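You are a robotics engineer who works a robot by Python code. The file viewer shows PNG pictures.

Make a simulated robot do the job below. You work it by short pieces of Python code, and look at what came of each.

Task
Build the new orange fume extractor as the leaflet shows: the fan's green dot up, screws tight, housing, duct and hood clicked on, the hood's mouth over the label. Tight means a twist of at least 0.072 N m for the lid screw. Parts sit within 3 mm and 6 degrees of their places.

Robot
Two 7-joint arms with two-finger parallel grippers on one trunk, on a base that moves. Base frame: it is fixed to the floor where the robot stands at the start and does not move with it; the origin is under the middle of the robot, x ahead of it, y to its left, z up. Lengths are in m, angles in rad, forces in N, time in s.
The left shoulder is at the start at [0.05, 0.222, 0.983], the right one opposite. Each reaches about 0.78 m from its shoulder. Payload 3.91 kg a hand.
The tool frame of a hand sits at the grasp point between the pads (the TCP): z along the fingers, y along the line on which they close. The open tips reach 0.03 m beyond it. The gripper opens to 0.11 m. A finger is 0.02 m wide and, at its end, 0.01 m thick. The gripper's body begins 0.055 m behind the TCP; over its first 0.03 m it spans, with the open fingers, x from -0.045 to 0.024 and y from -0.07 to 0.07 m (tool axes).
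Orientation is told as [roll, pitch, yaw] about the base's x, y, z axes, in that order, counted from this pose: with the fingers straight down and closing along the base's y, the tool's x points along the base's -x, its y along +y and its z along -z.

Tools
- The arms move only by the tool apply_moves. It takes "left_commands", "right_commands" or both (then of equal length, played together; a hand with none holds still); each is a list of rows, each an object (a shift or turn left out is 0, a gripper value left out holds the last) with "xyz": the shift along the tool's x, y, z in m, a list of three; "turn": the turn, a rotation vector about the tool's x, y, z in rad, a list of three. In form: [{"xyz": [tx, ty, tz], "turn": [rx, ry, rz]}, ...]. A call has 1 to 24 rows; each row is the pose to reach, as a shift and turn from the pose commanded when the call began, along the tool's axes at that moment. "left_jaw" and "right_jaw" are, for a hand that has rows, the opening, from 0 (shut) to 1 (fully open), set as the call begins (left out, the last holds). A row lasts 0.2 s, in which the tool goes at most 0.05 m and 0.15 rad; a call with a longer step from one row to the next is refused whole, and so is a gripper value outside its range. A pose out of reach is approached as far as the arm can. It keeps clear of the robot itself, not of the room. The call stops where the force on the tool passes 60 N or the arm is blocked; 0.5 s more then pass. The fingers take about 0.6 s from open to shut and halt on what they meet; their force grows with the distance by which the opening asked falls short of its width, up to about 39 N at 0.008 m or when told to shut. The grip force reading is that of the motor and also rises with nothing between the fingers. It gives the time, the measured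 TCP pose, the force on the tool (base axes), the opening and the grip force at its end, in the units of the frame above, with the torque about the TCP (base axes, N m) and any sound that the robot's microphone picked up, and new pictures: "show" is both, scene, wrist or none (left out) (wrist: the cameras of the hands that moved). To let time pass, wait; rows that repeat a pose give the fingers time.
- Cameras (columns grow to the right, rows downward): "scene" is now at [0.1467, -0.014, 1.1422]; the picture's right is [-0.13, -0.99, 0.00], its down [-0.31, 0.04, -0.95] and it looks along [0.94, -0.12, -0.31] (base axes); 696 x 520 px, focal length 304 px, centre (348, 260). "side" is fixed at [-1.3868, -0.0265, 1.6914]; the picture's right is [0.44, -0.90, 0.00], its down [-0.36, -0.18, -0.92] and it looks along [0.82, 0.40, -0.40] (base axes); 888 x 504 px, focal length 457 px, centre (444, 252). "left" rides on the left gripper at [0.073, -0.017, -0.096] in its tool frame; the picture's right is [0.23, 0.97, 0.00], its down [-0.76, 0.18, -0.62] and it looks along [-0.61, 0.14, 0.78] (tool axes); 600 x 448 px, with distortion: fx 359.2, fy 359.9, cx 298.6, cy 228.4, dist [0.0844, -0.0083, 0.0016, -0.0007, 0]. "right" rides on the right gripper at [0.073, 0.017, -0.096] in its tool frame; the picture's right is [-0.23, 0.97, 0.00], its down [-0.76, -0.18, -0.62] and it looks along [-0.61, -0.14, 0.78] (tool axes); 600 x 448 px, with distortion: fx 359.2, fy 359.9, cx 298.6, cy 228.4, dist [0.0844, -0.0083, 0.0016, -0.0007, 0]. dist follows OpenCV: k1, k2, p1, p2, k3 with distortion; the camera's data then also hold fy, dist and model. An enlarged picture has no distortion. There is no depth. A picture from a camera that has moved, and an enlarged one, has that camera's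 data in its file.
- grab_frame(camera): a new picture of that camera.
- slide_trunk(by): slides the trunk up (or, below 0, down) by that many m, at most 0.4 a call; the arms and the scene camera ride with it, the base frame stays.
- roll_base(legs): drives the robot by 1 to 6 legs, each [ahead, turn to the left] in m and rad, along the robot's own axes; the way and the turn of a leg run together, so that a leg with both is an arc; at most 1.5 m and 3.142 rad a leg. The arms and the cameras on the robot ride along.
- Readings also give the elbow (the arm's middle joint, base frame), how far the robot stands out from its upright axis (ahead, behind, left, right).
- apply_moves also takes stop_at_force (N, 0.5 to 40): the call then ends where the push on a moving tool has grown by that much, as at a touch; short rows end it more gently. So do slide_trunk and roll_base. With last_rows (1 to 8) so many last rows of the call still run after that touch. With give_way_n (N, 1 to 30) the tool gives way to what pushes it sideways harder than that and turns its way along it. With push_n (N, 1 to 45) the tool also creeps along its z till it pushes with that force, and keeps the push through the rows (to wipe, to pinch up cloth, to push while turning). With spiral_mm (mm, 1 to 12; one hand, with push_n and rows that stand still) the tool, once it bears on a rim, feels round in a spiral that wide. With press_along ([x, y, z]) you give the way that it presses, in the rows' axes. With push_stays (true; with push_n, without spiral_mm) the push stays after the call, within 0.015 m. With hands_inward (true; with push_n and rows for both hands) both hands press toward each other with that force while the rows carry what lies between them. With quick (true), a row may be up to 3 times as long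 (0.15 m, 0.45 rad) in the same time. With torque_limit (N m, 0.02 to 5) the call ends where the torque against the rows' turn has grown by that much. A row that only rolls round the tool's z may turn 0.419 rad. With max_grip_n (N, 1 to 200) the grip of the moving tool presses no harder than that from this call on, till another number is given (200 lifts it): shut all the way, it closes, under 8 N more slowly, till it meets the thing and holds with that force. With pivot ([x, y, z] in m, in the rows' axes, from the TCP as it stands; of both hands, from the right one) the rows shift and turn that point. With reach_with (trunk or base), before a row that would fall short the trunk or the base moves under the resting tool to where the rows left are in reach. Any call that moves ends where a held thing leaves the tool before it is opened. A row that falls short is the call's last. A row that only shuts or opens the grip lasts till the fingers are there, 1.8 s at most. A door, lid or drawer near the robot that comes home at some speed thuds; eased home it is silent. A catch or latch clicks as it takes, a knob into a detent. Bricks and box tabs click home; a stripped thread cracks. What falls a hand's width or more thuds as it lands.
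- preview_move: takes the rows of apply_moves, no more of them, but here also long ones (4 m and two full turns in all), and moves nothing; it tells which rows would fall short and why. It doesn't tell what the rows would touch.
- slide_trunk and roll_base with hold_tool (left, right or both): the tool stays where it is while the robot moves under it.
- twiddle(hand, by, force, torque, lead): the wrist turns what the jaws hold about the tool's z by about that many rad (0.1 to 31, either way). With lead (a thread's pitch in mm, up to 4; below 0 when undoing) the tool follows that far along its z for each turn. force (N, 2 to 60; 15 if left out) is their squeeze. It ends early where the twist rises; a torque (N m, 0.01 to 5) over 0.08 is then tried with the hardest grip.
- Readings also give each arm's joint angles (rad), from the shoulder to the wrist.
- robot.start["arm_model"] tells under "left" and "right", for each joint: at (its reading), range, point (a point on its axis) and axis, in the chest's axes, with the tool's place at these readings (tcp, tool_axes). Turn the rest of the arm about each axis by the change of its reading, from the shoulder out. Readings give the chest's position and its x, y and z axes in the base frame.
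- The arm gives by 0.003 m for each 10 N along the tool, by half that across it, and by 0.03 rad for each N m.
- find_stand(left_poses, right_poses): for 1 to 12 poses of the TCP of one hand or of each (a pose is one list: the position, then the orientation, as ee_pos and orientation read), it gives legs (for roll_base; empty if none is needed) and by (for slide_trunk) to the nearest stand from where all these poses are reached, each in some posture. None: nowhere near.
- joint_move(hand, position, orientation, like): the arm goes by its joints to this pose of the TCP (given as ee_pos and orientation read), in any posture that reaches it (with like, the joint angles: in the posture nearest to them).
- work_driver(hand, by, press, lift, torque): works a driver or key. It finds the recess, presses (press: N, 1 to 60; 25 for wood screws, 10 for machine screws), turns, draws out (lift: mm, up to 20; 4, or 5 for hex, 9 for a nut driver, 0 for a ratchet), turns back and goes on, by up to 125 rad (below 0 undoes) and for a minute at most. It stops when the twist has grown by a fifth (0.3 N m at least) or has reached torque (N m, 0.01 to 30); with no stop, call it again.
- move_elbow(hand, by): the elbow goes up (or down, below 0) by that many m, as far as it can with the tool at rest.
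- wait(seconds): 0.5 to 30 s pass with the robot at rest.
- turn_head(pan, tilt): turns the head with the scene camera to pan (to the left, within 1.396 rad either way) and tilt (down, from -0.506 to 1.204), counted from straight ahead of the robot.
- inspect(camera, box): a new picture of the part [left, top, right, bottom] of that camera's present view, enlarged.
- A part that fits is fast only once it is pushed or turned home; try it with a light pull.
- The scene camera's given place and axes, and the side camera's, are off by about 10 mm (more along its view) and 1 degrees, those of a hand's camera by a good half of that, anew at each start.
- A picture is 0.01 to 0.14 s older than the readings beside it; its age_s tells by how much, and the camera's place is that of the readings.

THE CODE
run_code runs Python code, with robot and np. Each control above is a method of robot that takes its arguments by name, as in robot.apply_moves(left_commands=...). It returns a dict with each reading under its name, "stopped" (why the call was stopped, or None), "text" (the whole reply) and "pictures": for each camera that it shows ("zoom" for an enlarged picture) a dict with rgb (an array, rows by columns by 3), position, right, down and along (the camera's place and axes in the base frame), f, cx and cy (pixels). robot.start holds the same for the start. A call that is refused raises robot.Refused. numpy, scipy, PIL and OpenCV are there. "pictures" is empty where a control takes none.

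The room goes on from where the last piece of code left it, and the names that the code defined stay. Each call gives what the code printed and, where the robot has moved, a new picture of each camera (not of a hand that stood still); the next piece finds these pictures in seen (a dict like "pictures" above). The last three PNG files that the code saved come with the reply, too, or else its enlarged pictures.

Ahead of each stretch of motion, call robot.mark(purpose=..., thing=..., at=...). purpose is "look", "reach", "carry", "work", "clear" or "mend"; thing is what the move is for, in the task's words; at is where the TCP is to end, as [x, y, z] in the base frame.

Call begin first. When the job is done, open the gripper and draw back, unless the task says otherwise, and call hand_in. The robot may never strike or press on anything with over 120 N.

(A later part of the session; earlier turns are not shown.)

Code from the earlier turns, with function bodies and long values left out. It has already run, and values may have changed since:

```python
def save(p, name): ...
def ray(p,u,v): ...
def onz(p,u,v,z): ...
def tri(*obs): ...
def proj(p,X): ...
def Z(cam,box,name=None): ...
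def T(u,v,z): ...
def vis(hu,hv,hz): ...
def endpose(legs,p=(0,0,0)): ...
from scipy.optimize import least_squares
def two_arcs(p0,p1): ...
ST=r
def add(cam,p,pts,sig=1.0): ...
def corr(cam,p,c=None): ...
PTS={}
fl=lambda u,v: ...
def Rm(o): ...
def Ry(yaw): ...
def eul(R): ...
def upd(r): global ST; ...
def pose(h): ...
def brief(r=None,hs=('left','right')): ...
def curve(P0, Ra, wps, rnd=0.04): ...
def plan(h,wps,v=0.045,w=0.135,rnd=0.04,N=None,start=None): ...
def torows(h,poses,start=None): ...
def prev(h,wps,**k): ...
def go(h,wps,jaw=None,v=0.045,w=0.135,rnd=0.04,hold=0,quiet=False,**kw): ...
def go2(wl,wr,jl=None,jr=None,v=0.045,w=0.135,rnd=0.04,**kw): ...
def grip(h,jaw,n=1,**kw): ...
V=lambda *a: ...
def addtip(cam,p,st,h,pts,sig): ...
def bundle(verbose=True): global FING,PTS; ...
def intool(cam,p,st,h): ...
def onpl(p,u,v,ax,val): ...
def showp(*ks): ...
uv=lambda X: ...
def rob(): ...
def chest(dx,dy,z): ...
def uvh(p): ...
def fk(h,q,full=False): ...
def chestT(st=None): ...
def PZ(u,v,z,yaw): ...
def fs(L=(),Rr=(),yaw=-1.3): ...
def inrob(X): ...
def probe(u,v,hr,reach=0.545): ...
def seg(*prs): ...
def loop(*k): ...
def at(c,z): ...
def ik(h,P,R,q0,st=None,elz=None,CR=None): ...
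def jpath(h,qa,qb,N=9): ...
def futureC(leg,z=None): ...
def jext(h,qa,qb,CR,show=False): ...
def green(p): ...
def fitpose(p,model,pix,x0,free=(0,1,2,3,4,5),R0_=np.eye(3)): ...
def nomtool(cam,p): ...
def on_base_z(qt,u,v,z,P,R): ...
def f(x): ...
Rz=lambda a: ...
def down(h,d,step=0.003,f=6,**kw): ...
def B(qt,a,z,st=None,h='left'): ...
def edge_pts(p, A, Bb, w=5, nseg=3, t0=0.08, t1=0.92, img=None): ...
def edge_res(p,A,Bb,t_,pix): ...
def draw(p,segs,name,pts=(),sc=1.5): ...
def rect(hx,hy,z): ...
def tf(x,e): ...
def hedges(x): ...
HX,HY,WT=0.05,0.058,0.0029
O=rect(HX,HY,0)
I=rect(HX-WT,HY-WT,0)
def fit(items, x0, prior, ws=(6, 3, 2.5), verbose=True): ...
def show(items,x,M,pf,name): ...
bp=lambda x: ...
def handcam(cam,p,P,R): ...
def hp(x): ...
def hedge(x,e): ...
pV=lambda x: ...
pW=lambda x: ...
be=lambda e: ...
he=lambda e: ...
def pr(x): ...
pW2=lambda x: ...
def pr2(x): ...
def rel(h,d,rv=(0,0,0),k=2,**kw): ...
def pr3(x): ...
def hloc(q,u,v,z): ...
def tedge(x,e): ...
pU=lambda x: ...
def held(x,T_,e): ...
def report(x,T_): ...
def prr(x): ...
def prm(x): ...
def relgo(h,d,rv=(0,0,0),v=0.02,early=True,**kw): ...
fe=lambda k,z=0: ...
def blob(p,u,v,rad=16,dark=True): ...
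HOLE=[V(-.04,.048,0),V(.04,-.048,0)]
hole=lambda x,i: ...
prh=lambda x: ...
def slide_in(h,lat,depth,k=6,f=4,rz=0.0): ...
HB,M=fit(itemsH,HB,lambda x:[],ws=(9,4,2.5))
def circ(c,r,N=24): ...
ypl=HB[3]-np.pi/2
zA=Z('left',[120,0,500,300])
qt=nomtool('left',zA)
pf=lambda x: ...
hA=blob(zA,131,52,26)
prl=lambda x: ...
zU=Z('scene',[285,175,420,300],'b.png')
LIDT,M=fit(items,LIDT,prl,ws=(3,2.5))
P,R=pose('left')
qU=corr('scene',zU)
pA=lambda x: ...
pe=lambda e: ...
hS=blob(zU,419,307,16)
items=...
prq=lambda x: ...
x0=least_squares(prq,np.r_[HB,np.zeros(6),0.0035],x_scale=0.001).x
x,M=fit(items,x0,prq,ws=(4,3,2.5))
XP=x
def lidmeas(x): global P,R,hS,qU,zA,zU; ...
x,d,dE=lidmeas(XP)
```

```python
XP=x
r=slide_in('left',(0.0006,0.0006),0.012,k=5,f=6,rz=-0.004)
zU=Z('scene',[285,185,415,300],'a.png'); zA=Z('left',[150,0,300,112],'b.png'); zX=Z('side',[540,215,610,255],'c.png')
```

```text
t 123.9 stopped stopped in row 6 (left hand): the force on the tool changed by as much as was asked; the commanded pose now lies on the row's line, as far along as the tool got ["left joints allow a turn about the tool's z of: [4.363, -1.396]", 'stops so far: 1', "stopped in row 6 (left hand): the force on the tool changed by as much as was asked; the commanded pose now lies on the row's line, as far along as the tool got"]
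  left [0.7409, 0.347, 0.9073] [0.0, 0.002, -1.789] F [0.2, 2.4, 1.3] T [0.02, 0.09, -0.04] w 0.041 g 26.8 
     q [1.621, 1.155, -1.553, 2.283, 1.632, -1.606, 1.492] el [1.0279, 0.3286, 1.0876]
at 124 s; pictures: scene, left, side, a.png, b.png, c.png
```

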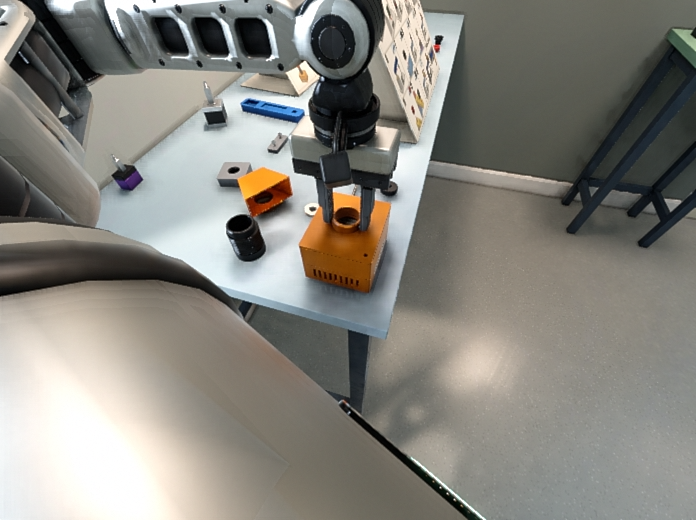

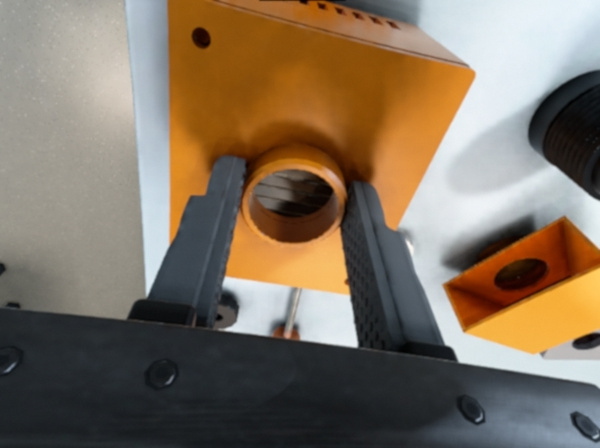

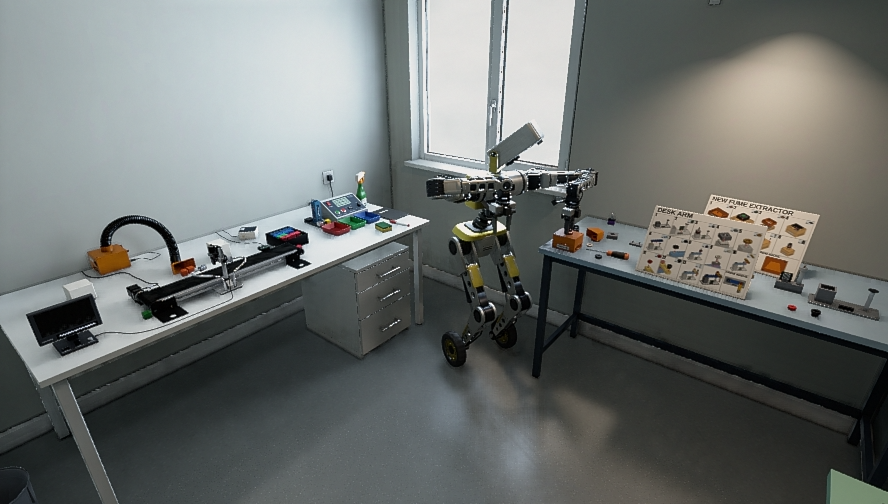

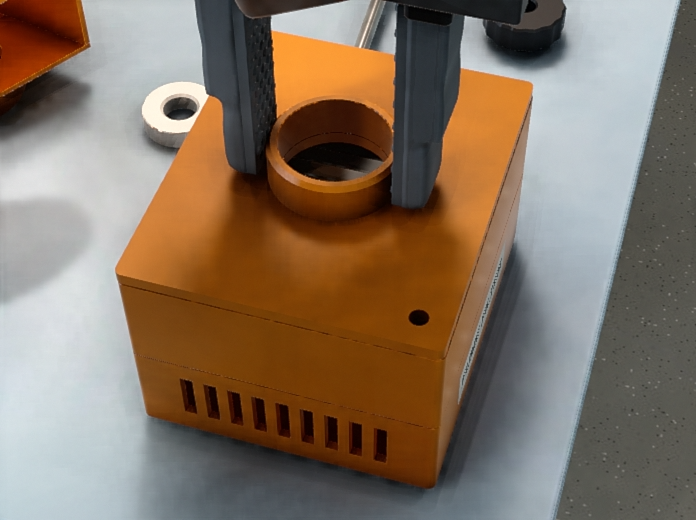

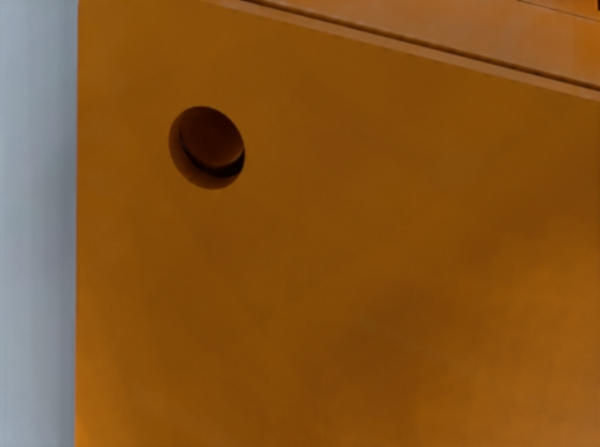

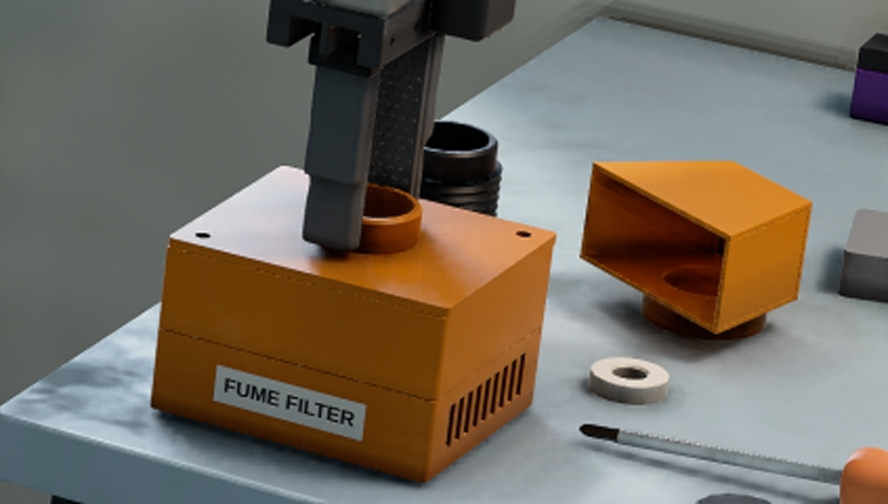

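```python
P,R=pose('left'); s1=PTS['sc1']+V(-0.001,0.002,0); ys=-1.79
robot.mark(purpose='clear',thing='lid',at=[P[0],P[1],0.95])
ps=[(P,R)]*2+plan('left',[(at(P,0.952),R),(at(s1,0.952),Ry(ys)),(at(s1,0.872),Ry(ys))],rnd=0.04)
k=6
r=upd(robot.apply_moves(left_commands=torows('left',ps[:k]),left_jaw=0.47))
robot.mark(purpose='reach',thing='lid screw',at=[s1[0],s1[1],0.846])
go('left',[(at(s1,0.95),Ry(ys)),(at(s1,0.872),Ry(ys))],rnd=0.04,jaw=0.2,hold=1)
zA=Z('left',[230,90,370,230],'a.png'); ST14=ST
zU=Z('scene',[250,115,310,165],'b.png')
zV=Z('scene',[285,185,415,300],'c.png')
```

```text
t 128.1 stopped None ["left joints allow a turn about the tool's z of: [3.142, -2.618]", 'stops so far: 1']
  left [0.9255, 0.0598, 0.8742] [0.006, -0.005, -1.784] F [0.1, -0.5, -0.2] T [-0.01, 0.01, -0.02] w 0.0223 g 0.0 
     q [1.529, 1.171, -1.56, 1.038, 1.566, -1.534, 0.237] el [1.0314, 0.3298, 1.0746]
at 128 s; pictures: scene, left, side, a.png, b.png, c.png
```

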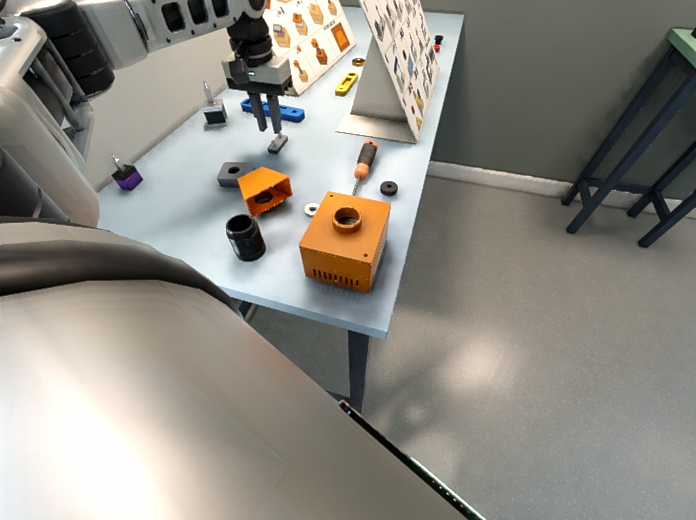

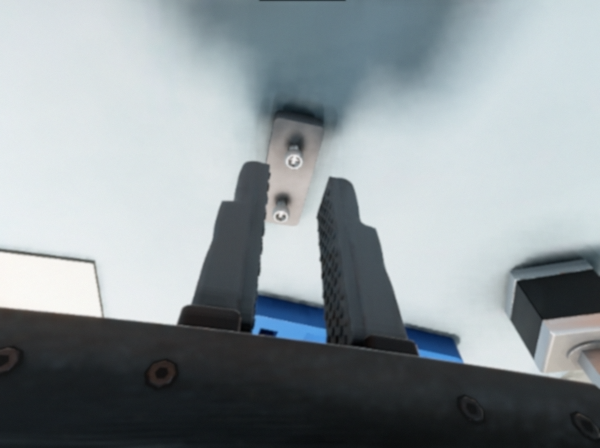

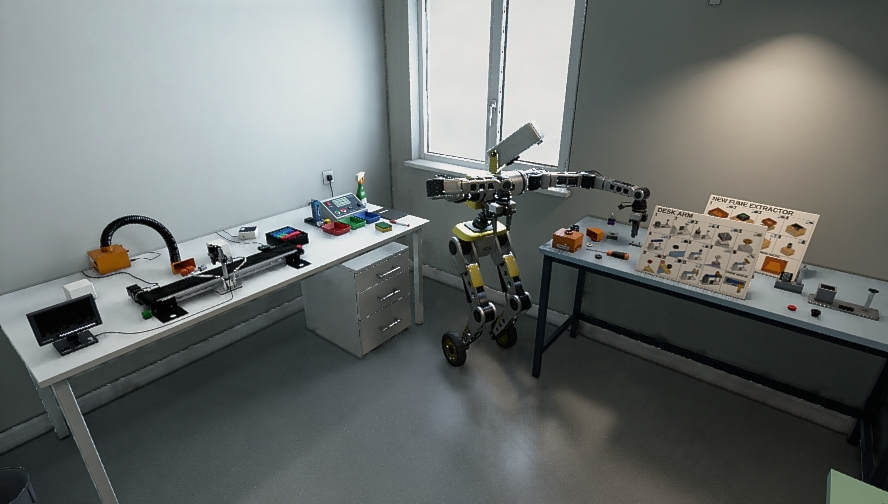

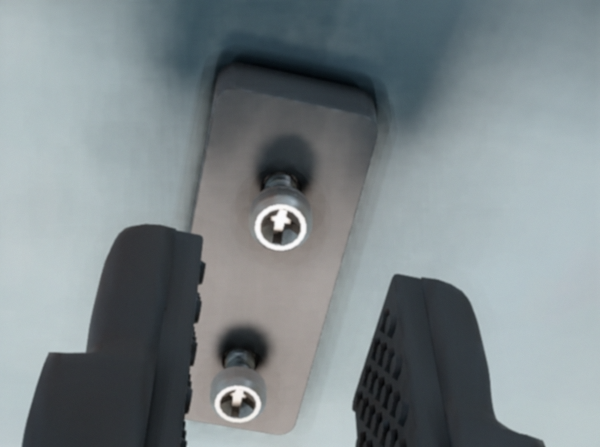

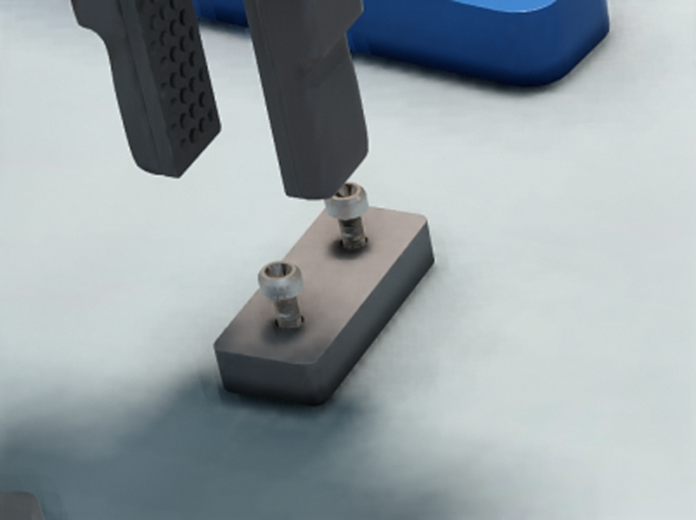

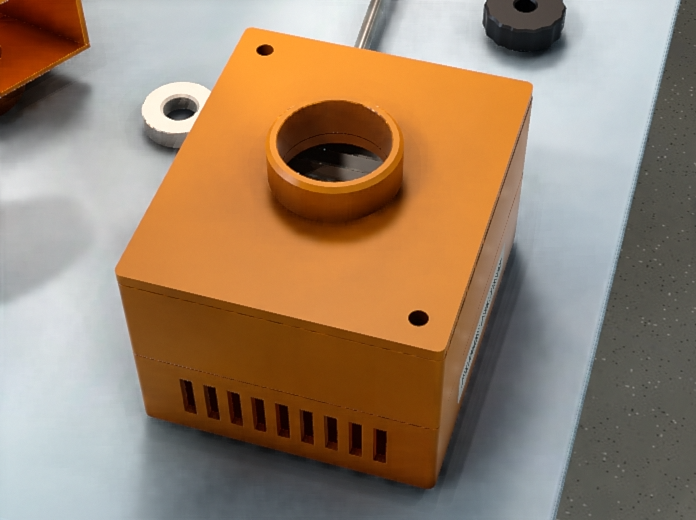

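```python
P,R=pose('left'); qU=corr('scene',zU); w=ST['left_grip_width']
def fsc(x):
    Pp=P+x[:3]; qA=handcam('left',zA,Pp,R); r=[]
    for i,(a,b,c,e) in enumerate([((281,228),(280,271),(282,181),(289,322)),((238,404),(346,190),(240,357),(354,244))]):
        X=V(x[3+2*i],x[4+2*i],x[7]); H=V(x[3+2*i],x[4+2*i],x[8])
        r+=list((proj(qA,X)-a)/1)+list((proj(qU,X)-b)/1.5)+list((proj(qA,H)-c)/3)+list((proj(qU,H)-e)/3)
    for sx,a in((1,(179,179)),(-1,(222,132))): r+=list((proj(qU,Pp+R@V(sx*0.0098,w/2+0.001,0.0295))-a)/2.5)
    return np.r_[r,x[:3]/0.002]
s=least_squares(fsc,np.r_[0,0,0,PTS['sc1'][:2],PTS['sc2'][:2],0.822,0.81],x_scale=0.001); x=s.x; print(x,s.fun.round(1))
S1=V(x[3],x[4],x[7])-x[:3]; S2=V(x[5],x[6],x[7])-x[:3]; print(S1,S2,np.linalg.norm(S1-S2),R.T@(S1-P))
qA=handcam('left',zA,P,R); print('head dia',np.linalg.norm(onz(qA,250,218,S1[2]-0.002)-onz(qA,313,222,S1[2]-0.002)))
c=V(x[3],x[4],x[7]); print([proj(qU,c-V(0,0,k*0.001)) for k in (0,2,4,6)], np.linalg.norm(proj(qU,c+0.004*qU['right'])-proj(qU,c))*2)
qV=corr('scene',zV); pV=lambda x:qV
h0=blob(zV,418,318,16);h1=blob(zV,264,50,13); print(h0,h1)
itemsL=[(pV,be(O['B']),.06,.94,3),(pV,be(O['F']),.06,.94,3),(pV,be(O['N']),.06,.94,3),(pV,be(rect(HX,HY,-0.072)['N']),.06,.94,3),(pV,be(rect(HX,HY,-0.072)['L']),.06,.94,3),(pV,be((V(HX-.0004,HY-.0004,0),V(HX-.0004,HY-.0004,-.072))),.1,.9,2)]
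prL=lambda x:np.r_[(proj(qV,hole(x,0))-h0[0])/0.5,(proj(qV,hole(x,1))-h1[0])/0.5]
x0=least_squares(prL,HB+V(0,0,0.004,0),x_scale=0.001).x
LB,M=fit(itemsL,x0,prL,ws=(3,2.5)); print(hole(LB,0),hole(LB,1),prL(LB))
print('hole dia',h0[1][1]/np.linalg.norm(proj(qV,hole(LB,0)+0.001*qV['right'])-proj(qV,hole(LB,0))))
```

```text
[-0.0011  0.0001 -0.0011  0.9246  0.0598  0.9179  0.0281  0.8203  0.8077] [-0.  -0.6 -0.6 -0.5 -0.3  1.9  0.8  1.1 -0.1 -0.1 -0.6  0.1  0.   0.5  0.7  0.3  0.2  0.2  0.5 -0.8 -0.6  0.  -0.5]
[0.9258 0.0597 0.8214] [0.919  0.028  0.8214] 0.032397830976949475 [ 0.0002 -0.      0.0528]
head dia 0.009091082176558355
[array([279.0267, 270.2455]), array([280.9999, 279.1114]), array([282.9637, 287.9348]), array([284.9181, 296.716 ])] 38.521032001098774
(array([417.9452, 317.7398]), (15.027642250061035, 19.97109603881836)) (array([264.4462,  49.7284]), (10.659161567687988, 16.481151580810547))
[ 0.7385  0.3484  0.8746 -0.2183] med 0.51 n 17 out [(5, np.float64(-1.7)), (5, np.float64(-2.0))]
[0.7099 0.404  0.8746] [0.7672 0.2929 0.8746] [ 0.0794  0.2982 -0.3395  0.7974]
hole dia 5.666880702660774
at 128 s; pictures: none, as the robot has not moved
```

```python
r=rel('left',(0,0,-0.0278),k=4,stop_at_force=4)
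zA=Z('left',[230,130,370,235],'a.png'); zU=Z('scene',[250,115,310,165],'b.png')
qt=nomtool('left',zA); print([proj(qt,V(0,0,z)) for z in (0.0235,0.0245,0.0255)])
```

```text
t 129.5 stopped None ["left joints allow a turn about the tool's z of: [3.142, -2.618]", 'stops so far: 1']
  left [0.9271, 0.0587, 0.8457] [0.006, -0.005, -1.784] F [0.6, -0.2, 0.4] T [0.03, -0.02, -0.01] w 0.0223 g 0.1 
     q [1.463, 1.166, -1.562, 1.025, 1.576, -1.468, 0.229] el [1.0279, 0.3303, 1.0618]
[array([272.7964, 288.7054]), array([272.8648, 282.6964]), array([272.9325, 276.7522])]
at 130 s; pictures: scene, left, side, a.png, b.png
```

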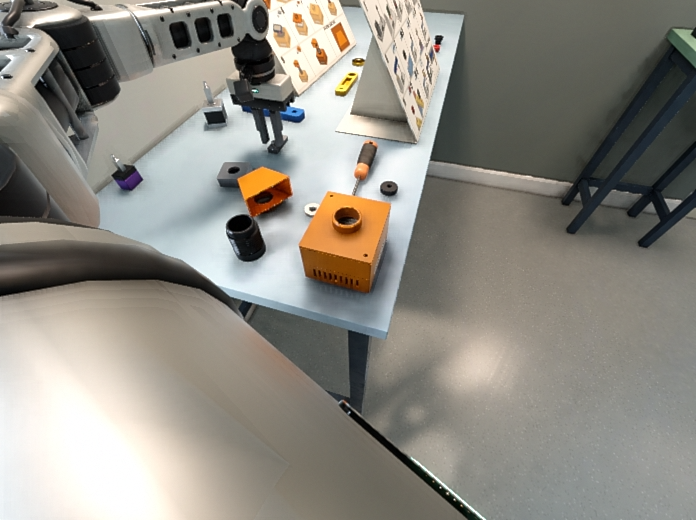

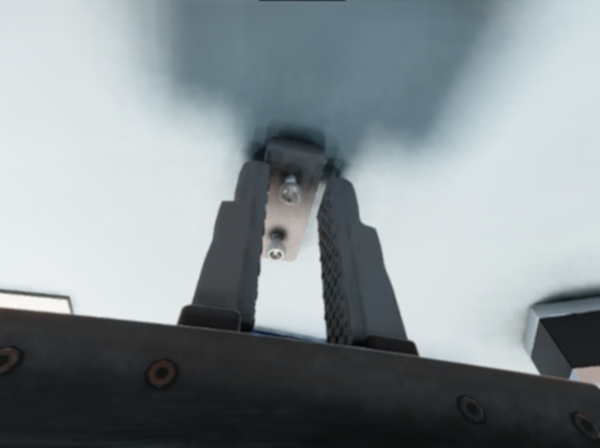

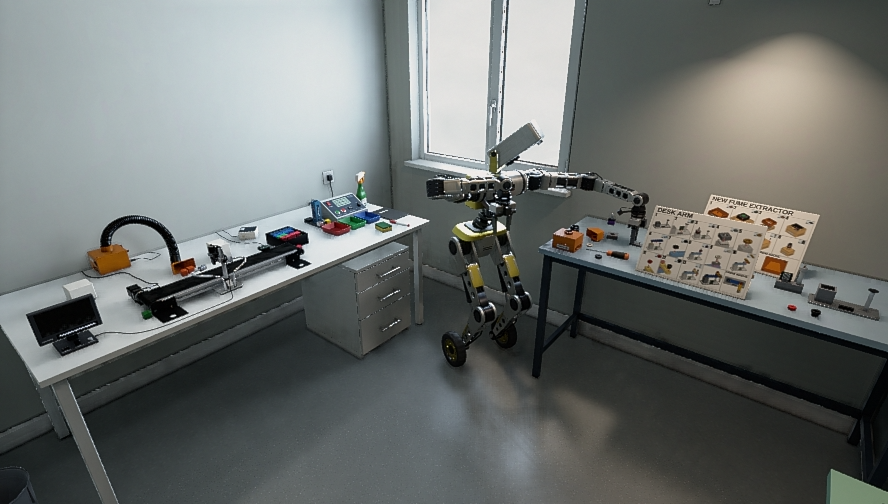

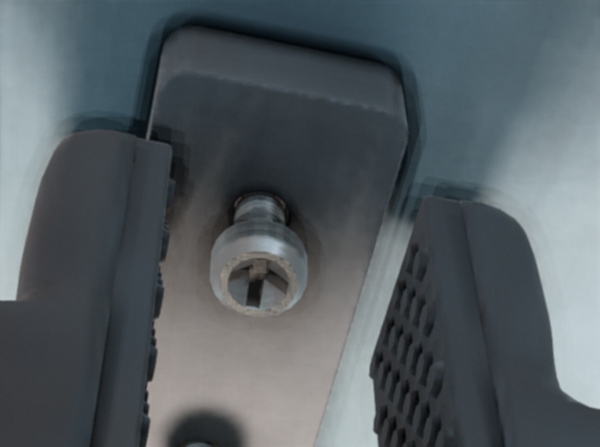

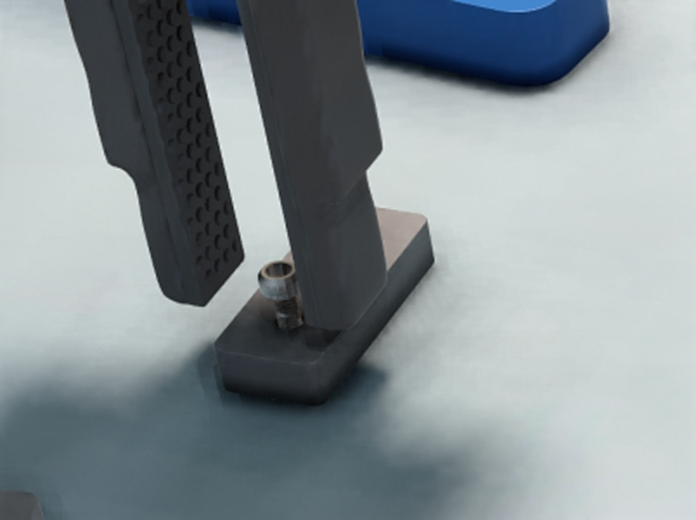

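```python
r=upd(robot.apply_moves(left_commands=[dict(xyz=[0,-0.0010,0])]*2+[dict(xyz=[0,-0.0010,0])],left_jaw=0.0,max_grip_n=15)); brief(r,('left',))
zA=Z('left',[230,130,370,235],'a.png'); zU=Z('scene',[250,115,310,165],'b.png')
```

```text
t 131.1 stopped None ["left joints allow a turn about the tool's z of: [3.142, -2.618]", 'stops so far: 1']
  left [0.9257, 0.0613, 0.8475] [0.006, -0.005, -1.784] F [0.9, 0.3, 0.5] T [0.0, 0.01, 0.01] w 0.0084 g 14.0 
     q [1.463, 1.168, -1.562, 1.033, 1.574, -1.468, 0.236] el [1.0308, 0.3299, 1.0687]
at 131 s; pictures: scene, left, side, a.png, b.png
```

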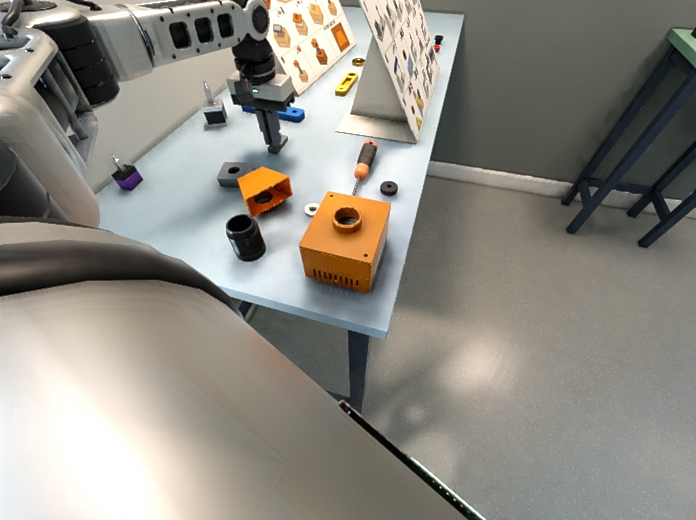

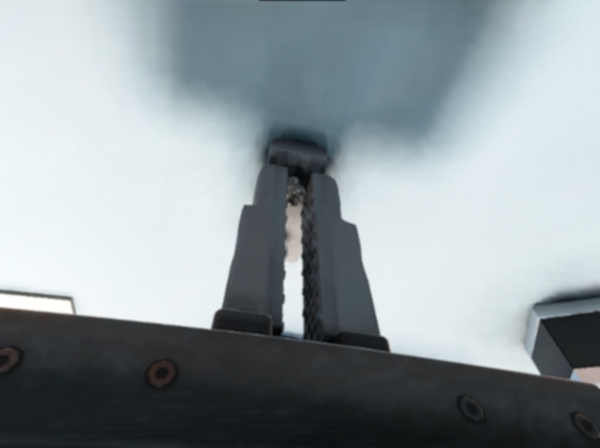

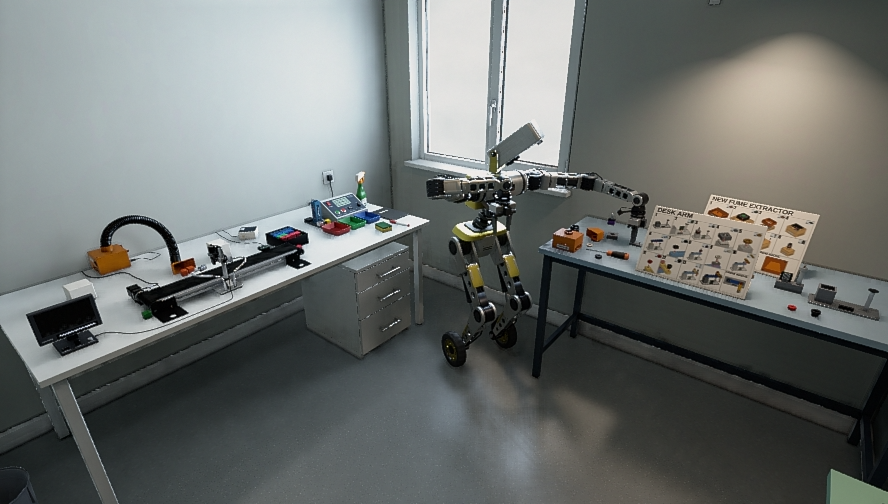

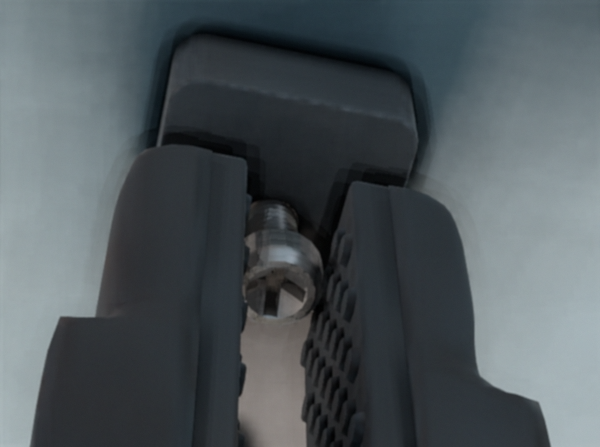

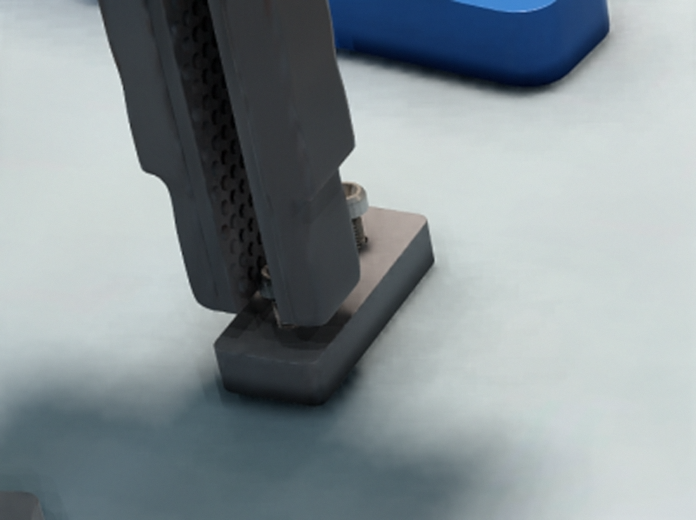

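```python
H1=hole(LB,1); H0=hole(LB,0)
robot.mark(purpose='carry',thing='lid screw',at=[H1[0],H1[1],0.912])
P,R=pose('left')
def lift_go(h,dz,wps,k=3,**kw):
    P,R=pose(h); ps=[(P+V(0,0,dz*((i+1)/k)**1.5),R) for i in range(k)]
    ps+=plan(h,wps,start=ps[-1],**{a:kw.pop(a) for a in ('v','w','rnd') if a in kw}); ps+=[ps[-1]]
    r=upd(robot.apply_moves(**{h+'_commands':torows(h,ps)},**kw)); brief(r,(h,)); return r
lift_go('left',0.016,[(at(P,0.955),R),(at(H1,0.955),Ry(ys)),(at(H1,0.927)+V(0.001,0,0),Ry(ys))],rnd=0.03)
zA=Z('left',[240,130,350,215],'a.png'); zU=Z('scene',[305,165,365,210],'b.png'); zX=Z('side',[560,218,600,240],'c.png')
```

```text
t 134.1 stopped None ["left joints allow a turn about the tool's z of: [4.189, -1.745]", 'stops so far: 1']
  left [0.7684, 0.2922, 0.924] [-0.002, 0.0, -1.793] F [0.1, 0.6, 1.1] T [0.0, -0.01, -0.04] w 0.0084 g 13.6 
     q [1.628, 1.25, -1.51, 2.129, 1.649, -1.658, 1.244] el [1.05, 0.3441, 1.0884]
at 134 s; pictures: scene, left, side, a.png, b.png, c.png
```

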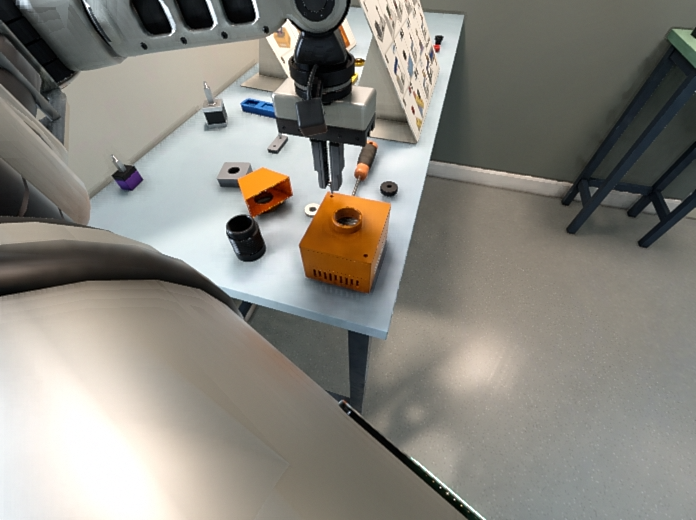

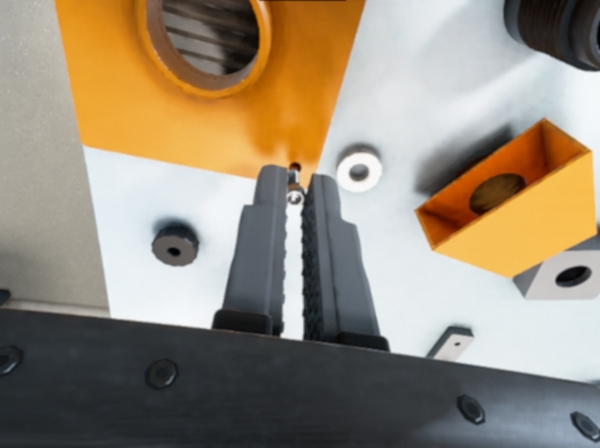

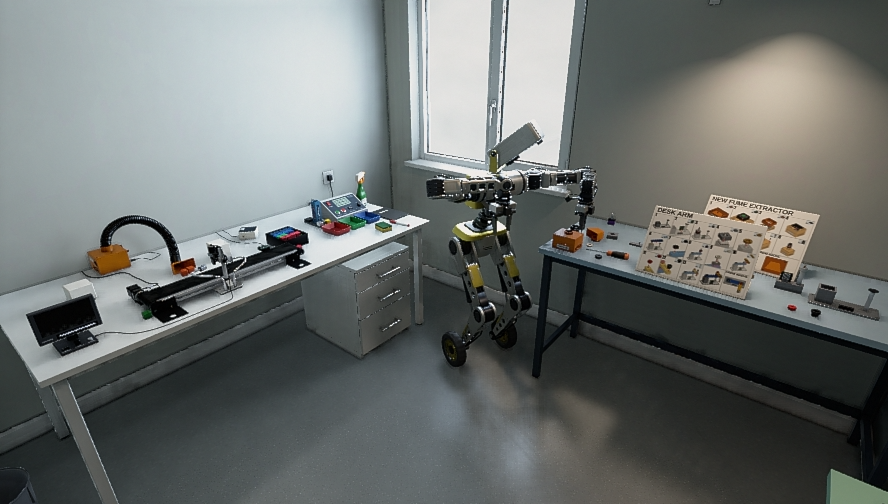

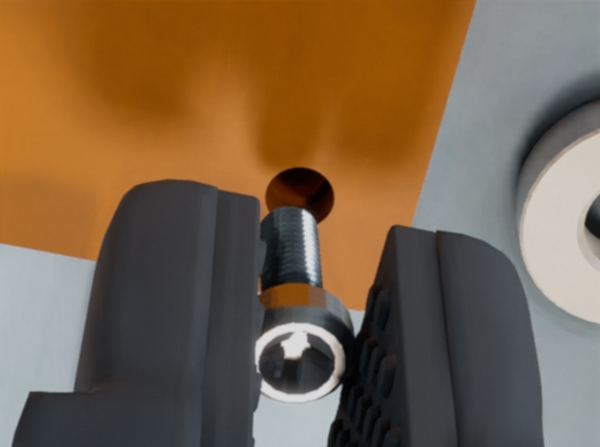

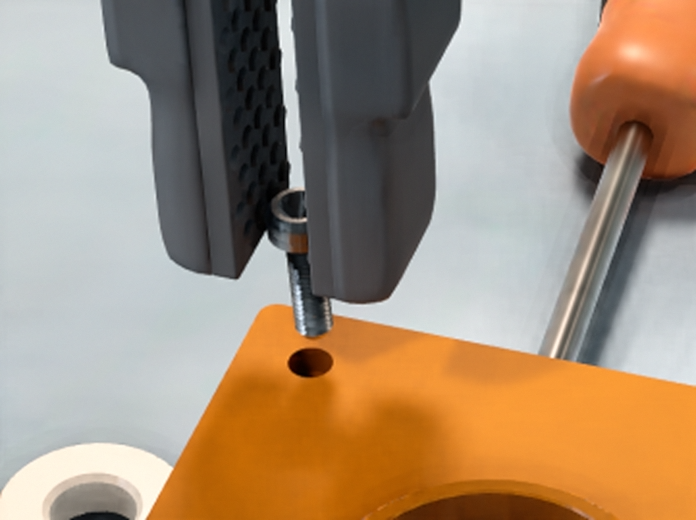

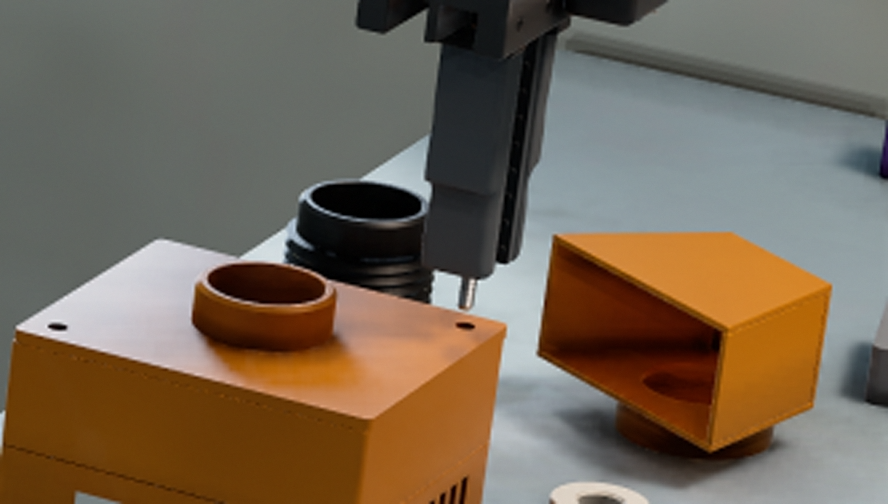

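```python
def offs(H,views):
    def f(d): return np.concatenate([((proj(q,H+d)-proj(q,H))-(np.array(a,float)-np.array(b,float)))/sg for q,a,b,sg in views])
    s=least_squares(f,np.zeros(3),x_scale=0.001); print('offset mm',(s.x*1000).round(2),s.fun.round(1)); return s.x
P,R=pose('left')
d=offs(H1,[(handcam('left',zA,P,R),(290,229),(300,197),2),(corr('scene',zU),(314,324),(310,363),2),(corr('side',zX),(467.5,306),(465,326),1.5)])
```

```text
offset mm [-0.78  0.51  6.69] [-0.3  1.  -0.6  0.9 -1.3  0.1]
at 134 s; pictures: none, as the robot has not moved
```

```python
rel('left',(0.0006,-0.0004,-0.0042),k=2)
zA=Z('left',[240,130,350,215],'a.png'); zU=Z('scene',[305,165,365,210],'b.png'); zX=Z('side',[560,218,600,240],'c.png')
```

```text
t 135.0 stopped None ["left joints allow a turn about the tool's z of: [4.189, -1.745]", 'stops so far: 1']
  left [0.7697, 0.2922, 0.9203] [-0.004, 0.0, -1.793] F [-0.9, -0.3, -0.4] T [-0.03, 0.04, -0.05] w 0.0084 g 14.0 
     q [1.62, 1.255, -1.513, 2.131, 1.641, -1.648, 1.239] el [1.0559, 0.3423, 1.0859]
at 135 s; pictures: scene, left, side, a.png, b.png, c.png
```

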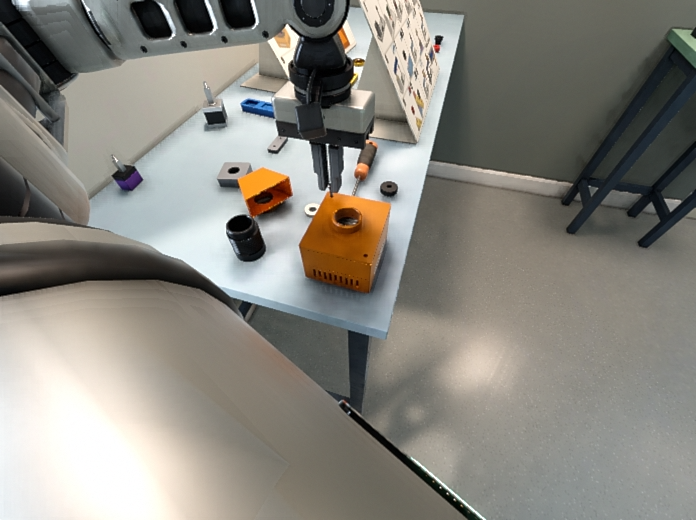

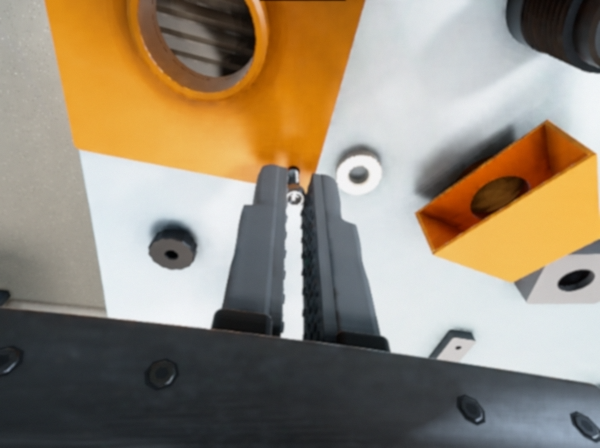

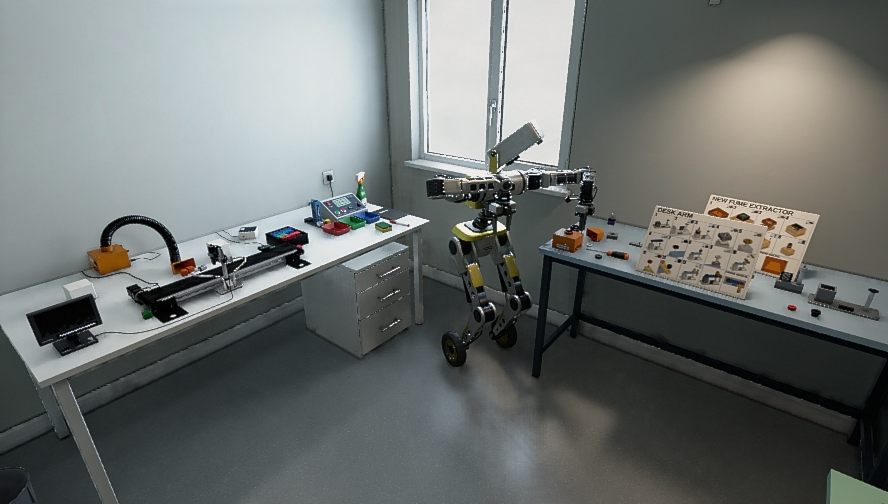

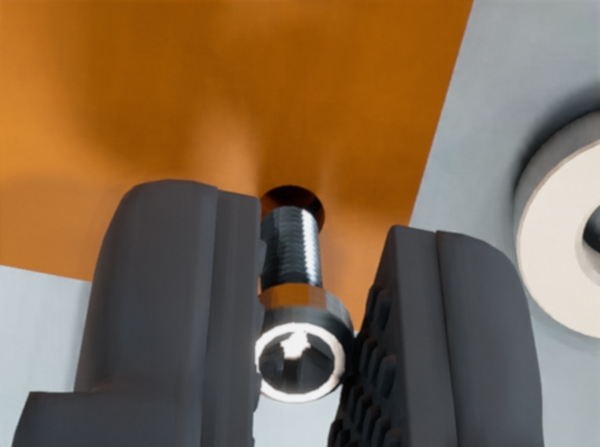

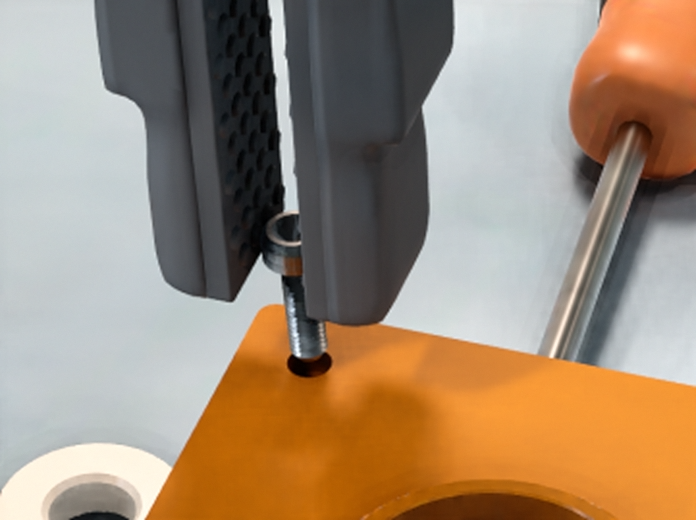

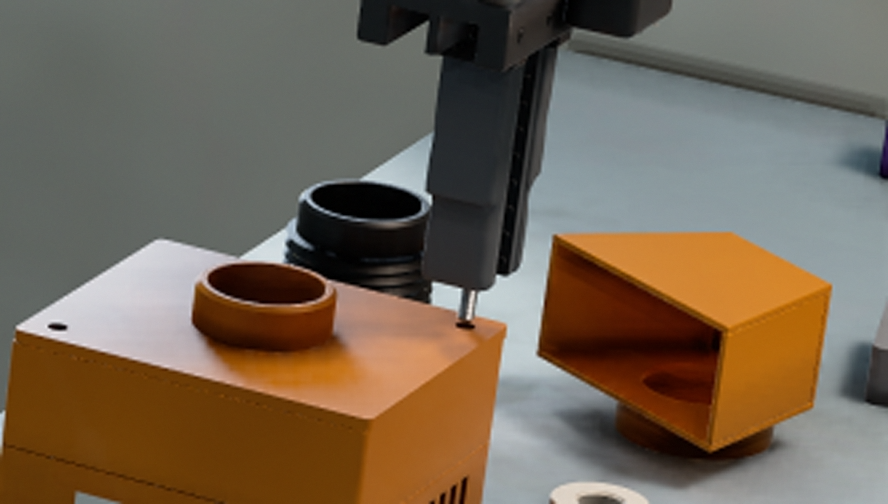

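```python
P,R=pose('left')
d=offs(H1,[(handcam('left',zA,P,R),(290,229),(291,215),2),(corr('scene',zU),(308,348),(309,363),2),(corr('side',zX),(467,318),(465,326),1.5)])
r=slide_in('left',(-d[0]*0.5,-d[1]*0.5),0.0135,k=7,f=3)
zA=Z('left',[240,130,350,215],'a.png'); zU=Z('scene',[305,165,365,210],'b.png'); zX=Z('side',[560,218,600,240],'c.png')
```

```text
offset mm [-0.01  0.03  2.51] [ 0.1  0.3  0.   0.1 -0.7  0.2]
t 136.9 stopped None ["left joints allow a turn about the tool's z of: [4.189, -1.745]", 'stops so far: 1']
  left [0.7673, 0.294, 0.9061] [-0.004, 0.0, -1.793] F [-0.5, -1.6, 0.4] T [-0.03, 0.04, -0.01] w 0.0084 g 14.1 
     q [1.59, 1.257, -1.527, 2.136, 1.609, -1.616, 1.243] el [1.052, 0.3427, 1.0823]
at 137 s; pictures: scene, left, side, a.png, b.png, c.png
```

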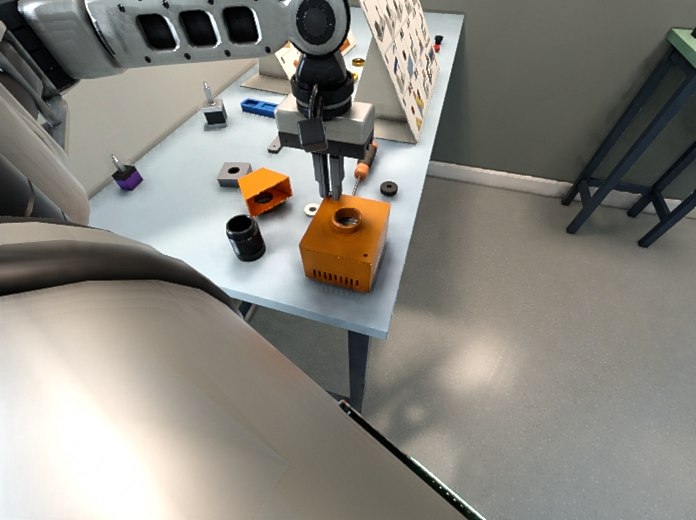

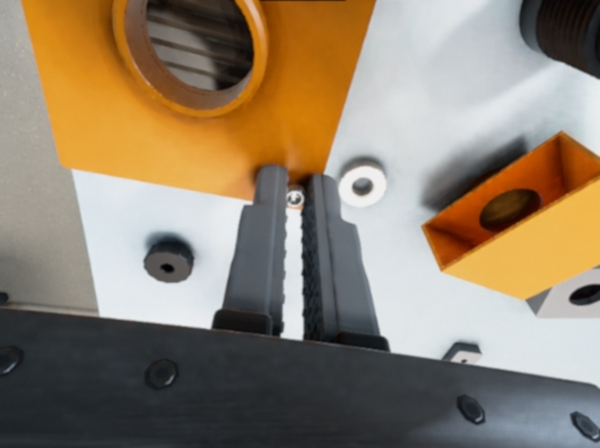

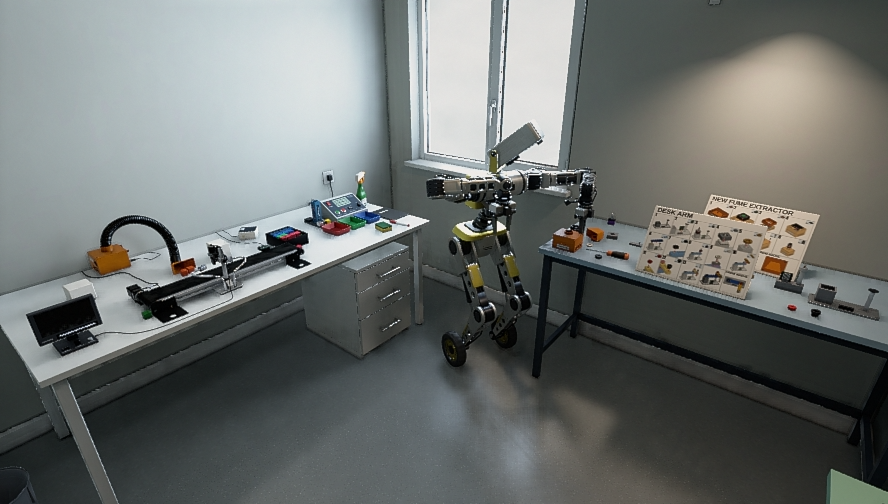

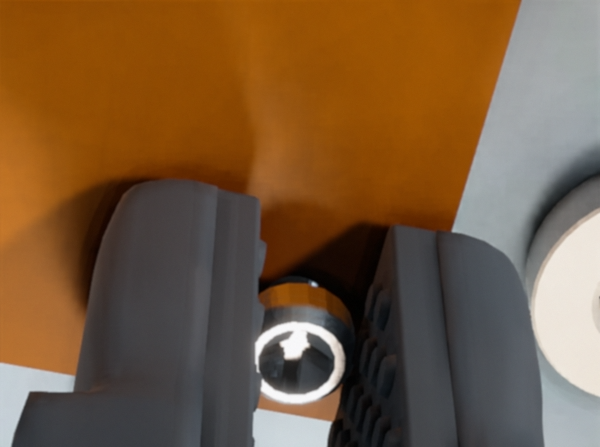

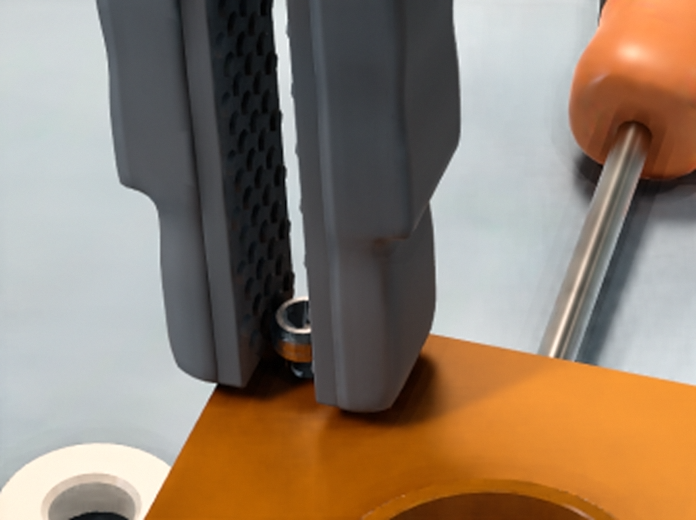

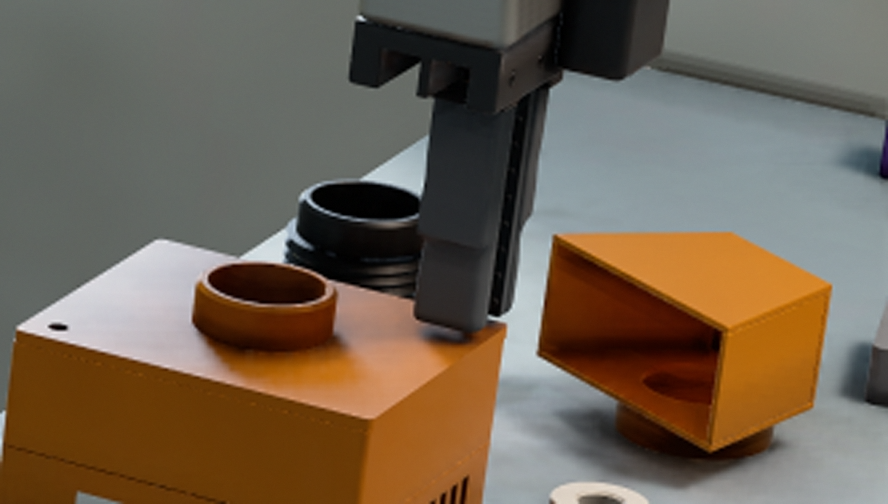

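```python
P,R=pose('left')
robot.mark(purpose='clear',thing='lid screw',at=[P[0],P[1],0.945])
ps=[(P,R)]*2+[(P+V(0,0,0.006),R),(P+V(0,0,0.02),R)]
r=upd(robot.apply_moves(left_commands=torows('left',ps),left_jaw=0.2))
robot.mark(purpose='reach',thing='lid screw',at=[S2[0],S2[1],0.846])
prev('left',[(at(P,0.945),R),(at(S2,0.93),Ry(ys)),(at(S2,0.845),Ry(ys))],rnd=0.03)
go('left',[(at(P,0.945)+V(0.005,-0.008,0),R),(at(S2,0.935),Ry(ys)),(at(S2,0.866)+V(-0.001,0.0005,0),Ry(ys))],rnd=0.04,hold=1)
zA=Z('left',[230,110,370,215],'a.png'); zU=Z('scene',[250,110,310,160],'b.png'); zV=Z('scene',[305,170,365,215],'c.png')
```

```text
11 every row is in reach
t 140.8 stopped None ["left joints allow a turn about the tool's z of: [2.967, -2.793]", 'stops so far: 1']
  left [0.9205, 0.0309, 0.867] [0.004, 0.0, -1.783] F [0.2, -0.7, -0.1] T [-0.01, 0.0, -0.01] w 0.0225 g 0.0 
     q [1.489, 1.021, -1.497, 0.759, 1.536, -1.545, 0.108] el [0.9907, 0.3098, 1.0676]
at 141 s; pictures: scene, left, side, a.png, b.png, c.png
```

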